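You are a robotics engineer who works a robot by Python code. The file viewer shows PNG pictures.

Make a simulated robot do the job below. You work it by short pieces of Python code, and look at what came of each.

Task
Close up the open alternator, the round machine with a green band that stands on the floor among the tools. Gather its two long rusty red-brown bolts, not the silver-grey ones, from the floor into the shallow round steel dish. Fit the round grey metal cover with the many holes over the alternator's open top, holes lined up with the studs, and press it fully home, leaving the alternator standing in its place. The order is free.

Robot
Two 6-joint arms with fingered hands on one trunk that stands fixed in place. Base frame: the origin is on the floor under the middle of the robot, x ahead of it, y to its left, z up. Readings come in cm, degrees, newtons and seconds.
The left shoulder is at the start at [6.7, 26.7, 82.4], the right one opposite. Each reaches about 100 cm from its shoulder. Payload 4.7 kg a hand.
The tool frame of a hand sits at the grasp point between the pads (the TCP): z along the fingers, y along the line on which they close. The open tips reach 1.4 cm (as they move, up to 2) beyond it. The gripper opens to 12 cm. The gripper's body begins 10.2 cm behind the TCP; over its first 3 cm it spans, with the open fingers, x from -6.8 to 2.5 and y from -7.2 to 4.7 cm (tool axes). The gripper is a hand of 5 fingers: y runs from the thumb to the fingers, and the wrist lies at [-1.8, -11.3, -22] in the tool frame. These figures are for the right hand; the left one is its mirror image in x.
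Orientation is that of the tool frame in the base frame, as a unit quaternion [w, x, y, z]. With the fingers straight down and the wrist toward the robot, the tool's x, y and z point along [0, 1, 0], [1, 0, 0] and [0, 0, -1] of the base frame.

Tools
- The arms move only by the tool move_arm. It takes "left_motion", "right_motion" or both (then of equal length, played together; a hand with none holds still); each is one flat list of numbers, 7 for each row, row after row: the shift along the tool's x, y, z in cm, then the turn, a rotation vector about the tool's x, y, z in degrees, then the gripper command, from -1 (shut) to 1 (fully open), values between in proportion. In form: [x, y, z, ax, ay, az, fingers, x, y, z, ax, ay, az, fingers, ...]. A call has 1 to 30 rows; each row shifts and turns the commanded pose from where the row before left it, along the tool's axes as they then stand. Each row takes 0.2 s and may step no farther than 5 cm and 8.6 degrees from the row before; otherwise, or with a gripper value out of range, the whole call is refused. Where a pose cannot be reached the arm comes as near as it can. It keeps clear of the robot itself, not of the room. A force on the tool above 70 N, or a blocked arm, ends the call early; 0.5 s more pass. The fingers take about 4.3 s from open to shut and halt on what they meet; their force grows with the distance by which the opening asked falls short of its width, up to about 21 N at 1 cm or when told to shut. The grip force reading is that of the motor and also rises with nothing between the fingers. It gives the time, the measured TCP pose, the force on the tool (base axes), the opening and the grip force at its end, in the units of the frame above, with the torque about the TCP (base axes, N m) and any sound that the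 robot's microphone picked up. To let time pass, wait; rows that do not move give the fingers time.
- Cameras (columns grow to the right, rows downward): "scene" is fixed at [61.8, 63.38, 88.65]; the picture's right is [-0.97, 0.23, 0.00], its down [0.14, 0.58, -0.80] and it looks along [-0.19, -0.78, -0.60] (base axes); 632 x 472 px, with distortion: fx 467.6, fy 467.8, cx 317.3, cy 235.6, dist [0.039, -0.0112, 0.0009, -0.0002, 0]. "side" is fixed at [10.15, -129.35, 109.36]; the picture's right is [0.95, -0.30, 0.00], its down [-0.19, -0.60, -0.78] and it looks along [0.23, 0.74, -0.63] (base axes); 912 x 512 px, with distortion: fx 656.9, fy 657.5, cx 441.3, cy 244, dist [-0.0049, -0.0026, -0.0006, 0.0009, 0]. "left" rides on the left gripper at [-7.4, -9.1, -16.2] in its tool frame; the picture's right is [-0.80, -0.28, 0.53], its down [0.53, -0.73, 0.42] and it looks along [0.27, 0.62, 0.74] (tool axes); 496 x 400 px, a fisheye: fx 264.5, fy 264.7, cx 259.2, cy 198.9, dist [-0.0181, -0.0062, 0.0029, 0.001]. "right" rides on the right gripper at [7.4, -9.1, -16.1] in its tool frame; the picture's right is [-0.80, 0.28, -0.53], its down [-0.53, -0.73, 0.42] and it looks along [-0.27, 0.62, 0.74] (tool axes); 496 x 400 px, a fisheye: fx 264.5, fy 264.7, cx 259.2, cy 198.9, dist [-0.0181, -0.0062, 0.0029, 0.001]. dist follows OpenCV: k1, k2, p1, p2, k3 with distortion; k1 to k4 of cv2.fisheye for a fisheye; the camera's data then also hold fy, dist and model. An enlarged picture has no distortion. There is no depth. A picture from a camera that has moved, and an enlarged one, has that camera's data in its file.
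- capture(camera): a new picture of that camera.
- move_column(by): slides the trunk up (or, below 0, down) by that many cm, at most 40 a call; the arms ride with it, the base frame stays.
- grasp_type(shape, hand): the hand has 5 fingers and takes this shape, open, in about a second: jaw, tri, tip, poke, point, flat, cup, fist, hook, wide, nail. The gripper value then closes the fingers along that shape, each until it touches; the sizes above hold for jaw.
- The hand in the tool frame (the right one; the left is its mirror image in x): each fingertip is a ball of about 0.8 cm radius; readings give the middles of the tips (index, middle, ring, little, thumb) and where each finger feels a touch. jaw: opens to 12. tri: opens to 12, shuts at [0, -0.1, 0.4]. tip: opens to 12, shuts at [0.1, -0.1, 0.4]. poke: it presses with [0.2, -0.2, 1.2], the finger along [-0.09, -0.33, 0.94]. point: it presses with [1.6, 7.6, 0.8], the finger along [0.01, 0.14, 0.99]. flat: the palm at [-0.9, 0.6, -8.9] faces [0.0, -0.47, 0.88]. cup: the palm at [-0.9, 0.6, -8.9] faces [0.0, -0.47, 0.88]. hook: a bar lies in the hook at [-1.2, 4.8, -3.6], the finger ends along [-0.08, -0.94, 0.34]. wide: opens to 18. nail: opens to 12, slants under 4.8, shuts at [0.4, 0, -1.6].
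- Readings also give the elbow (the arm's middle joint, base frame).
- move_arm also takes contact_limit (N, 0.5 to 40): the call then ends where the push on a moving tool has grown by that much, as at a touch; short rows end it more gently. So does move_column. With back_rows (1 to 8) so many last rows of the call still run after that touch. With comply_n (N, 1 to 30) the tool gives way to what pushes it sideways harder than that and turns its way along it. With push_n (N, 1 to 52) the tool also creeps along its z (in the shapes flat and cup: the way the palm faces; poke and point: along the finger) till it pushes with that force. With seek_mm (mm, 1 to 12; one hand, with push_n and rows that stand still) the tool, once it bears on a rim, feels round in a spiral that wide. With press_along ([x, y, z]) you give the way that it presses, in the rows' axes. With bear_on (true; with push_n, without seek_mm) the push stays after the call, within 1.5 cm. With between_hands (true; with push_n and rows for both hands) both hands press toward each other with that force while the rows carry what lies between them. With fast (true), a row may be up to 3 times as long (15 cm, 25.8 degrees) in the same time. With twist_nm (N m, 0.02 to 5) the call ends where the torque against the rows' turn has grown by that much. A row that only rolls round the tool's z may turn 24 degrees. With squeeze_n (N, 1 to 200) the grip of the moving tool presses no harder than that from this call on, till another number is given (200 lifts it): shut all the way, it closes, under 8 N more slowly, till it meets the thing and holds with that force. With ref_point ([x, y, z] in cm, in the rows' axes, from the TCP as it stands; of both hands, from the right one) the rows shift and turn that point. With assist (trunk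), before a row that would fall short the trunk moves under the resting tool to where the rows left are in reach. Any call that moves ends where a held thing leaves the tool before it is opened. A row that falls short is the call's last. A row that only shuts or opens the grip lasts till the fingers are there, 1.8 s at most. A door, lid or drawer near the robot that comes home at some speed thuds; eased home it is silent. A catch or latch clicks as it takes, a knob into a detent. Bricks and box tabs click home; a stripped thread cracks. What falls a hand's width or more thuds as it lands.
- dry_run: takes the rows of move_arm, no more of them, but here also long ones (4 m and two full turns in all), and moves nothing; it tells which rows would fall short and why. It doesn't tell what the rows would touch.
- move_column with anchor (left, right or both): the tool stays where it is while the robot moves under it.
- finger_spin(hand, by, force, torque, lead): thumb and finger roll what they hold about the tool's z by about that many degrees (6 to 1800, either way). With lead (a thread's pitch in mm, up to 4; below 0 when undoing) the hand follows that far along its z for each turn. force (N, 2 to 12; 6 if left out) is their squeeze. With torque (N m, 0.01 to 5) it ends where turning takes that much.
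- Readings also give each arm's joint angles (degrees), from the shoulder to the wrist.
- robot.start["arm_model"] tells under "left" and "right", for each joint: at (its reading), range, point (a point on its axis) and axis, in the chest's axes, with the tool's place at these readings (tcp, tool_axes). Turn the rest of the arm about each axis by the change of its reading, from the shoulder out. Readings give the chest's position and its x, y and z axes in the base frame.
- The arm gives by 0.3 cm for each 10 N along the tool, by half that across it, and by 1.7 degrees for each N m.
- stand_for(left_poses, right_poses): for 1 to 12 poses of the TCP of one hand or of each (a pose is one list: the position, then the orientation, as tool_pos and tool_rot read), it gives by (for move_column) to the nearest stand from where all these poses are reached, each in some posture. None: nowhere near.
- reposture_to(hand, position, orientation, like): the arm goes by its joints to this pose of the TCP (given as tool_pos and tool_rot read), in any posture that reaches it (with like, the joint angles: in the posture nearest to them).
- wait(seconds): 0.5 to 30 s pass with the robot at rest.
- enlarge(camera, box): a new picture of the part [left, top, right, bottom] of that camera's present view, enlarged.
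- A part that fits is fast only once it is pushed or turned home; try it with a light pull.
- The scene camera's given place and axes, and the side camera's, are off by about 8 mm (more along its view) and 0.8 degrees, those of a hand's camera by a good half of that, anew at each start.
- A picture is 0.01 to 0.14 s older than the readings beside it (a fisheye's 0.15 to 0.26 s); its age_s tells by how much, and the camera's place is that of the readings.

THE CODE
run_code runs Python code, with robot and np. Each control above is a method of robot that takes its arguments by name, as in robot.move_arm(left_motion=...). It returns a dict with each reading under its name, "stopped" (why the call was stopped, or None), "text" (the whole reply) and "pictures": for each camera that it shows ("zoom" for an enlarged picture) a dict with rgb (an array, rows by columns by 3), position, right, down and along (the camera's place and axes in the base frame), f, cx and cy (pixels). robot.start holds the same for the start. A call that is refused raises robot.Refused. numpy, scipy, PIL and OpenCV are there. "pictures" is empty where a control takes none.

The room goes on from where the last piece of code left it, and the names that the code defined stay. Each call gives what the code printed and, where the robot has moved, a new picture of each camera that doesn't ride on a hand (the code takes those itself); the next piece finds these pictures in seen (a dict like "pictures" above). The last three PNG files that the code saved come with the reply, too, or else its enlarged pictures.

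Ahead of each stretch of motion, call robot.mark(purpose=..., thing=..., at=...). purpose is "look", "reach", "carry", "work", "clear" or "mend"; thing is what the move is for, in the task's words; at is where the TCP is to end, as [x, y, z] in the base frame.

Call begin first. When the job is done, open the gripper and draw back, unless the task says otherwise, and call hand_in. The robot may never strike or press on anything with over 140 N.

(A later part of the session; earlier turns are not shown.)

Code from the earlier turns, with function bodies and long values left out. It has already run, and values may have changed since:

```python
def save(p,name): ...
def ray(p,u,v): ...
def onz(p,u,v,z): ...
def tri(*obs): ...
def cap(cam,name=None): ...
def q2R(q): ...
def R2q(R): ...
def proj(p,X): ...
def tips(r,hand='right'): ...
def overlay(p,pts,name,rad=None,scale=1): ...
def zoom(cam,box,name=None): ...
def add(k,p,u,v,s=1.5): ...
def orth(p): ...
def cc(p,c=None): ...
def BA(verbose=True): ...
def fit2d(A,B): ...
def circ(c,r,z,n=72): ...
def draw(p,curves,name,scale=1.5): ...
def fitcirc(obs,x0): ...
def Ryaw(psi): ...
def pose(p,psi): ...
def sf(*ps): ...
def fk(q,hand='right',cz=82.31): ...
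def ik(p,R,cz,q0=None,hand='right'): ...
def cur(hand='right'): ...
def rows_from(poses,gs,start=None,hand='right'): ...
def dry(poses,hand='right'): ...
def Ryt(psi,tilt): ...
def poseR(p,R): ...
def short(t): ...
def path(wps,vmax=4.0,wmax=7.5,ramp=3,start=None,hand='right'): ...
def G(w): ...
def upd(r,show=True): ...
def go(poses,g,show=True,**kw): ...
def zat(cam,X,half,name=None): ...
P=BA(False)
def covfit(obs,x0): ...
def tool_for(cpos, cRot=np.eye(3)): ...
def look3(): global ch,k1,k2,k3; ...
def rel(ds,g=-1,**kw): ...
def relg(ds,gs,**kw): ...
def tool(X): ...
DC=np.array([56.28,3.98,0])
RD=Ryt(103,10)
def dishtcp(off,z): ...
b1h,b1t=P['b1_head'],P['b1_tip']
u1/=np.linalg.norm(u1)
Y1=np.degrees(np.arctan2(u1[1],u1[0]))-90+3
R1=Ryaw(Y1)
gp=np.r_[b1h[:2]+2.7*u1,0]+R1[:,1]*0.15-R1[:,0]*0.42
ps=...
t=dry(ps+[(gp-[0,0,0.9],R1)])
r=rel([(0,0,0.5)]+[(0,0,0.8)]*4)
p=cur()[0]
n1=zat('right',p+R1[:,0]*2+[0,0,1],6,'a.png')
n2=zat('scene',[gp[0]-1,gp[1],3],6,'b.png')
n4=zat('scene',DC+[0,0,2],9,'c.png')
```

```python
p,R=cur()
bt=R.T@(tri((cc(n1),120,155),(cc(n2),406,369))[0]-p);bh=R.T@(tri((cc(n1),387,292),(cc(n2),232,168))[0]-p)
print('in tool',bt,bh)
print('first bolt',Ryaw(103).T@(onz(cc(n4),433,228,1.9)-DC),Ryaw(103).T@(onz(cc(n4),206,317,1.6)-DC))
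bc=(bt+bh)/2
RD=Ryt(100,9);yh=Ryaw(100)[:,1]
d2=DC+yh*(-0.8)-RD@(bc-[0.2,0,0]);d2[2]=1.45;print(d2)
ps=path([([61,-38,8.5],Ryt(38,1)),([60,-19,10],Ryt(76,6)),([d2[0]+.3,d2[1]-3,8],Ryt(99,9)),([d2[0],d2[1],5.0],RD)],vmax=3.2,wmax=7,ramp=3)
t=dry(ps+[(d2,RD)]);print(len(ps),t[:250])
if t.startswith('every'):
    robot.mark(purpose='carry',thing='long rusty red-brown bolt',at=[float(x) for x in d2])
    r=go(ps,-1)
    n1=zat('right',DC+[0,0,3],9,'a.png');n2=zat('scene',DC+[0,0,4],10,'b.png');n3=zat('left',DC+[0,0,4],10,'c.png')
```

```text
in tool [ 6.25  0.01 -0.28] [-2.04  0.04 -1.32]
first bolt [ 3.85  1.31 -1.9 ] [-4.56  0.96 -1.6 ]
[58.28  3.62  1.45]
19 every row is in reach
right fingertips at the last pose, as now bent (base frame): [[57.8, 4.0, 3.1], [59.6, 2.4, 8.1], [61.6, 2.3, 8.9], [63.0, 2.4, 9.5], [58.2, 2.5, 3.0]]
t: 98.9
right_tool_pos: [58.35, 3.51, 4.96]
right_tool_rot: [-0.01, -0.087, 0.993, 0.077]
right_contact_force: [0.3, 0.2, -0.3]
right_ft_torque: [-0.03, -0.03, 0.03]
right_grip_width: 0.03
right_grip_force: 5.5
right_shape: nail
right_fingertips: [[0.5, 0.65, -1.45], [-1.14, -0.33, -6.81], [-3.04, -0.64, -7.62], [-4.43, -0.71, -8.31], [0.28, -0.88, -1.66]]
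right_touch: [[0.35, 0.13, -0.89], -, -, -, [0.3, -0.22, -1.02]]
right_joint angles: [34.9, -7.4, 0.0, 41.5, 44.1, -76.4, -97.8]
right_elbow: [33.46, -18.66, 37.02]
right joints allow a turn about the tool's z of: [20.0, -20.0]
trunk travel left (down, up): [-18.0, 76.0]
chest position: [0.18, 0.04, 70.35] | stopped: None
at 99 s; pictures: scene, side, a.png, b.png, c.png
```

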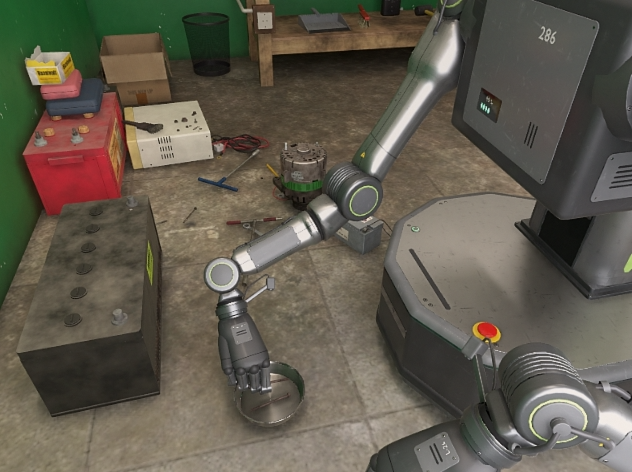

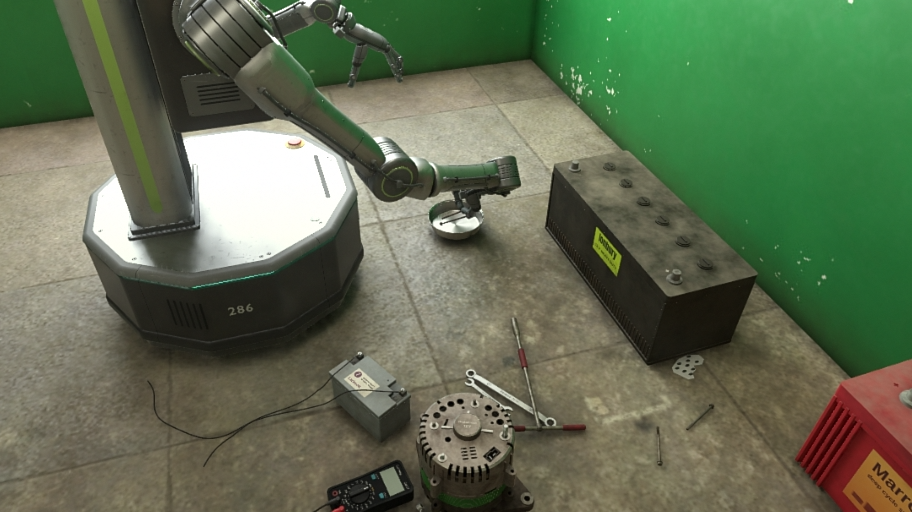

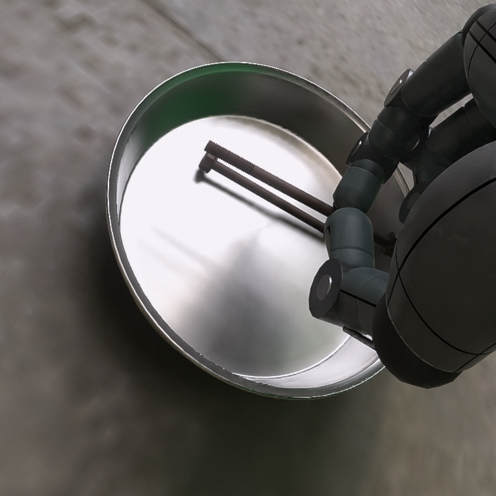

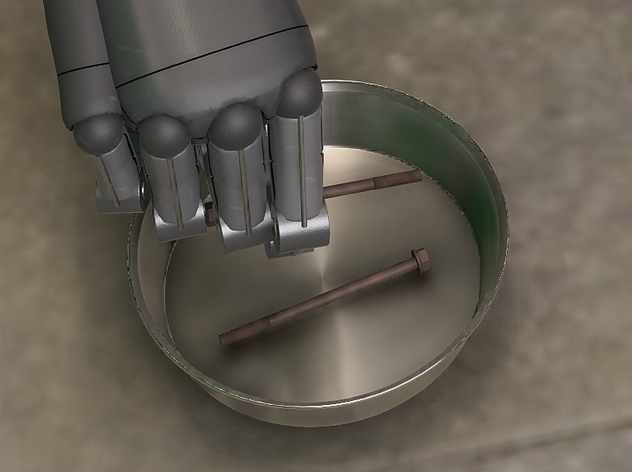

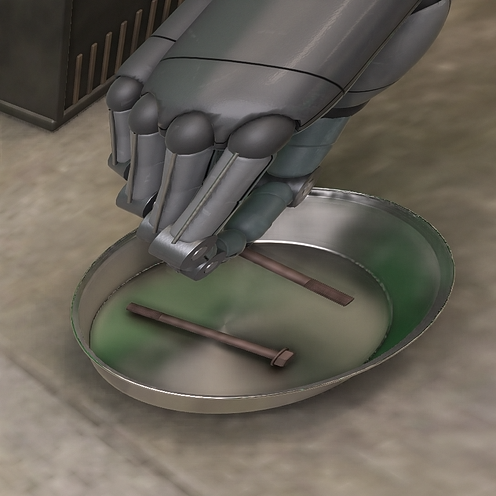

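```python
d2b=d2+yh*0.25
r=go(path([(d2b,RD)],vmax=0.9,ramp=2),-1,contact_limit=2.5)
if cur()[0][2]<2.3:
    robot.mark(purpose='clear',thing='long rusty red-brown bolt',at=[57.0,-16.0,18.0])
    r=rel([(0,0,0)],g=G(1.25))
n1=zat('right',DC+[0,0,3],9,'a.png');n2=zat('scene',DC+[0,0,4],10,'b.png');n3=zat('left',DC+[0,0,4],10,'c.png')
```

```text
t: 100.9
right_tool_pos: [58.3, 4.08, 1.46]
right_tool_rot: [-0.005, -0.087, 0.993, 0.079]
right_contact_force: [-0.4, 0.4, 0.0]
right_ft_torque: [-0.02, 0.02, 0.02]
right_grip_width: 0.03
right_grip_force: 5.1
right_shape: nail
right_fingertips: [[0.5, 0.65, -1.45], [-1.14, -0.33, -6.81], [-3.04, -0.64, -7.62], [-4.43, -0.71, -8.31], [0.28, -0.88, -1.66]]
right_touch: [[0.22, 0.13, -0.88], -, -, -, [0.22, -0.18, -0.96]]
right_joint angles: [40.2, -7.0, 0.0, 24.9, 49.1, -67.3, -106.7]
right_elbow: [36.27, -18.04, 39.36]
right joints allow a turn about the tool's z of: [20.0, 0.0]
trunk travel left (down, up): [-18.0, 76.0]
chest position: [0.19, 0.04, 70.35] | stopped: None
t: 102.5
right_tool_pos: [58.3, 4.07, 1.45]
right_tool_rot: [-0.005, -0.087, 0.993, 0.079]
right_contact_force: [-0.4, 0.0, 0.1]
right_mean force: [0.0, 0.09, -0.23]
right_ft_torque: [-0.01, -0.02, 0.03]
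right_grip_width: 1.28
right_grip_force: 0.0
right_shape: nail
right_fingertips: [[0.39, 1.43, -1.45], [-1.01, -0.46, -5.74], [-2.93, -0.99, -6.78], [-4.22, -0.83, -7.42], [0.28, -1.62, -1.62]]
right_joint angles: [40.2, -7.0, 0.0, 24.9, 49.1, -67.3, -106.6]
right_elbow: [36.27, -18.04, 39.36]
right joints allow a turn about the tool's z of: [20.0, 0.0]
trunk travel left (down, up): [-18.0, 76.0]
chest position: [0.19, 0.04, 70.35] | stopped: None
at 103 s; pictures: scene, side, a.png, b.png, c.png
```

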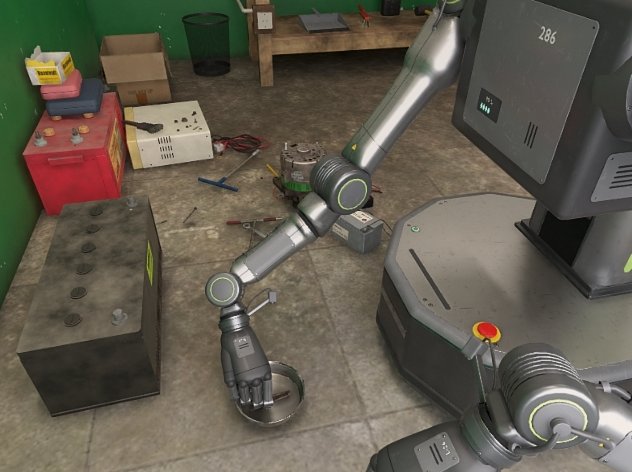

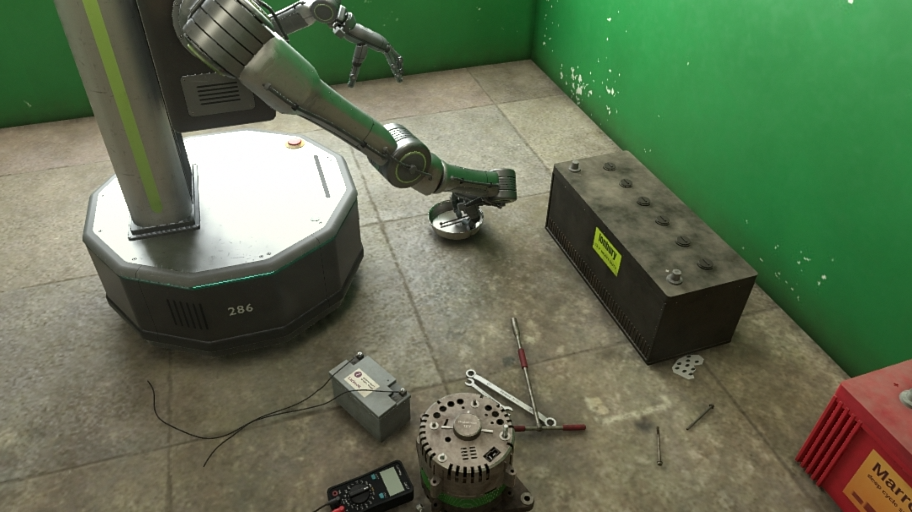

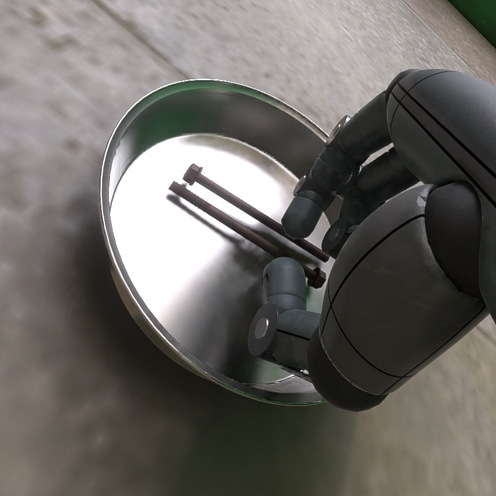

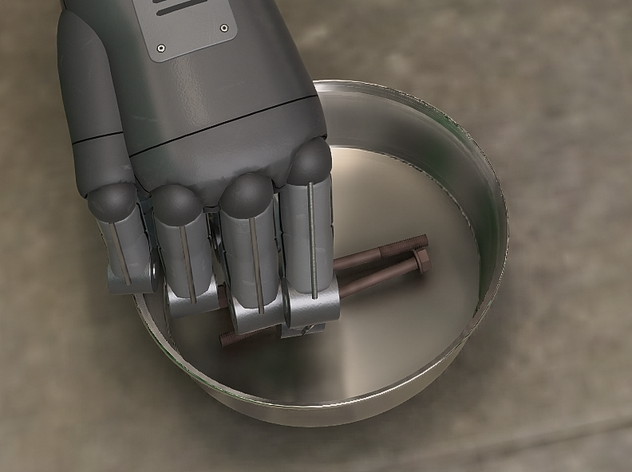

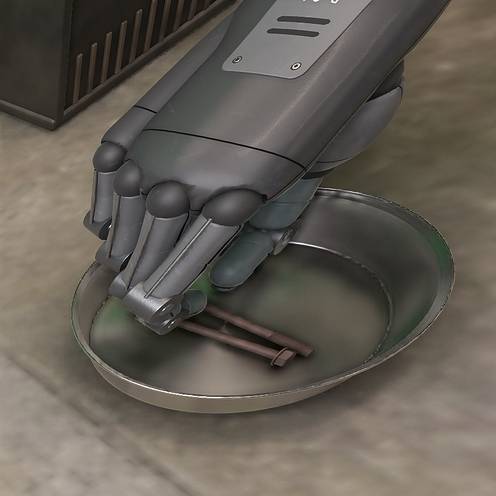

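```python
p=cur()[0]
robot.mark(purpose='clear',thing='long rusty red-brown bolt',at=[58.5,-14.0,22.0])
ps=path([([p[0],p[1],6.0],RD),([p[0],p[1]-4,13],Ryt(98,9)),([58.5,-14,22],Ryt(85,6))],vmax=3.0,ramp=3)
t=dry(ps);print(len(ps),t[:200])
if t.startswith('every'):
    r=go(ps,[G(1.25) if q[0][2]<9 else 1 for q in ps])
n4=zat('scene',DC+[0,0,2],9,'a.png');f1=zoom('side',[400,380,560,512],'b.png');f2=zoom('scene',[260,130,350,220],'c.png')
```

```text
12 every row is in reach
right fingertips at the last pose, as now bent (base frame): [[58.1, -12.8, 23.7], [59.3, -15.3, 27.7], [61.1, -16.1, 28.7], [62.5, -16.1, 29.4], [57.9, -15.8, 23.5]]
t: 105.6
right_tool_pos: [58.38, -13.89, 22.14]
right_tool_rot: [0.0, 0.043, 0.998, 0.053]
right_contact_force: [-0.4, 0.5, 0.0]
right_ft_torque: [0.02, 0.05, 0.0]
right_grip_width: 11.24
right_grip_force: 0.0
right_shape: nail
right_fingertips: [[0.05, 6.27, 0.5], [-0.98, -0.51, -5.53], [-2.91, -0.84, -6.59], [-4.25, -0.97, -7.44], [-0.02, -6.93, 0.18]]
right_joint angles: [23.9, 8.1, 0.0, 90.6, 52.1, -98.8, -65.1]
right_elbow: [28.05, -31.04, 33.14]
right joints allow a turn about the tool's z of: [30.0, -30.0]
trunk travel left (down, up): [-18.0, 76.0]
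chest position: [0.17, -0.01, 70.35] | stopped: None
at 106 s; pictures: scene, side, a.png, b.png, c.png
```

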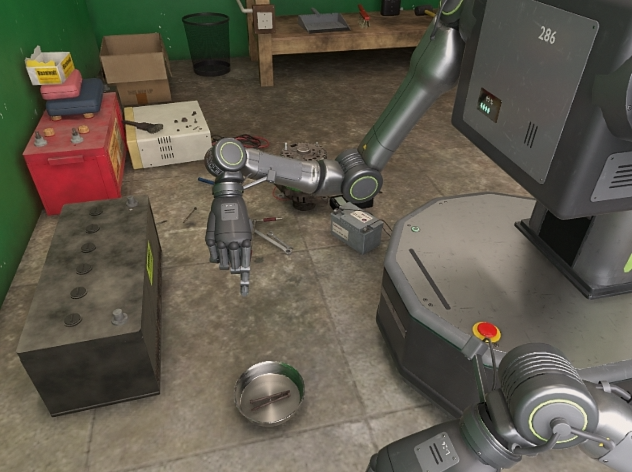

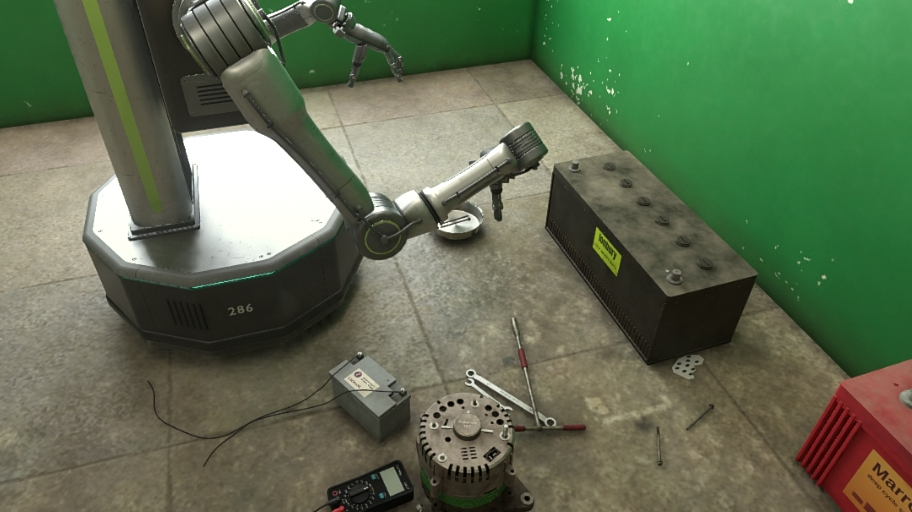

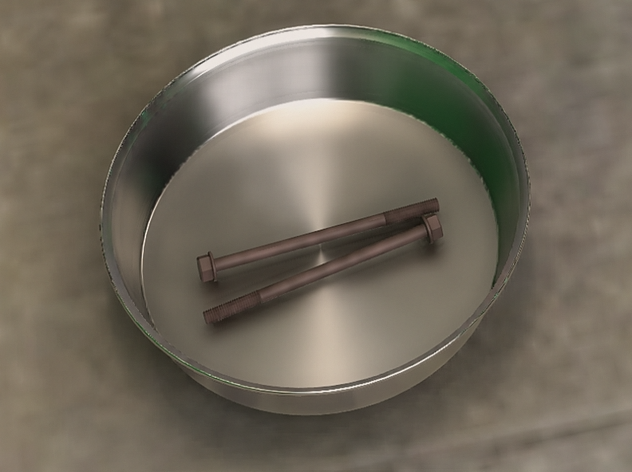

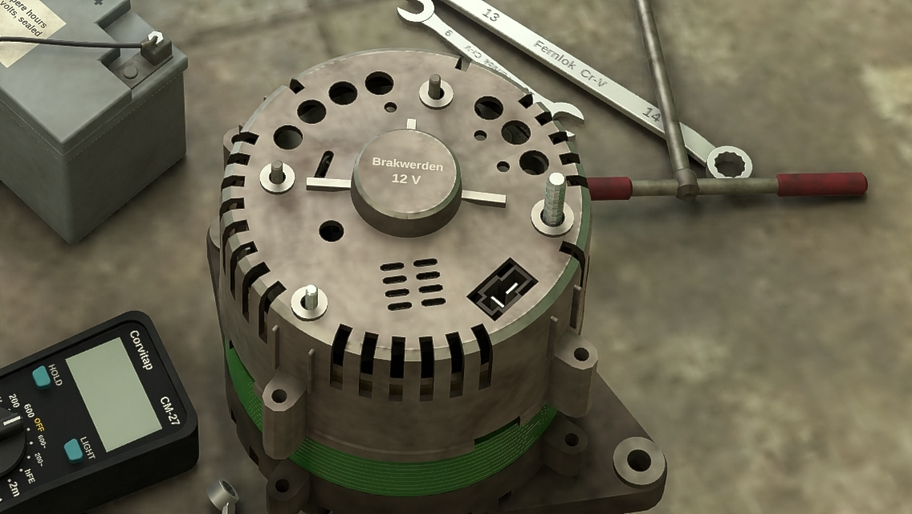

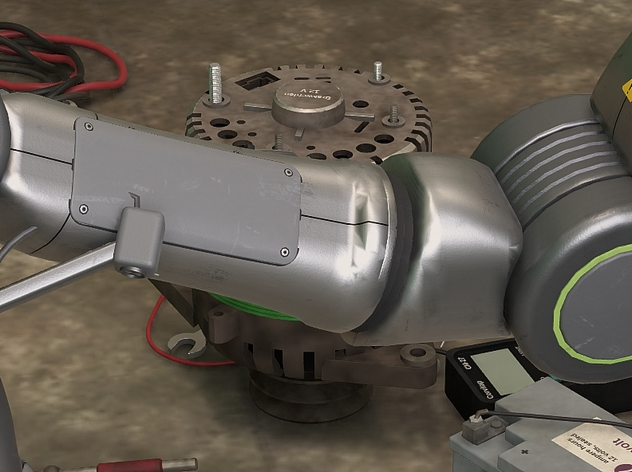

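Request:
hand_in()

```text
Handed in.
```

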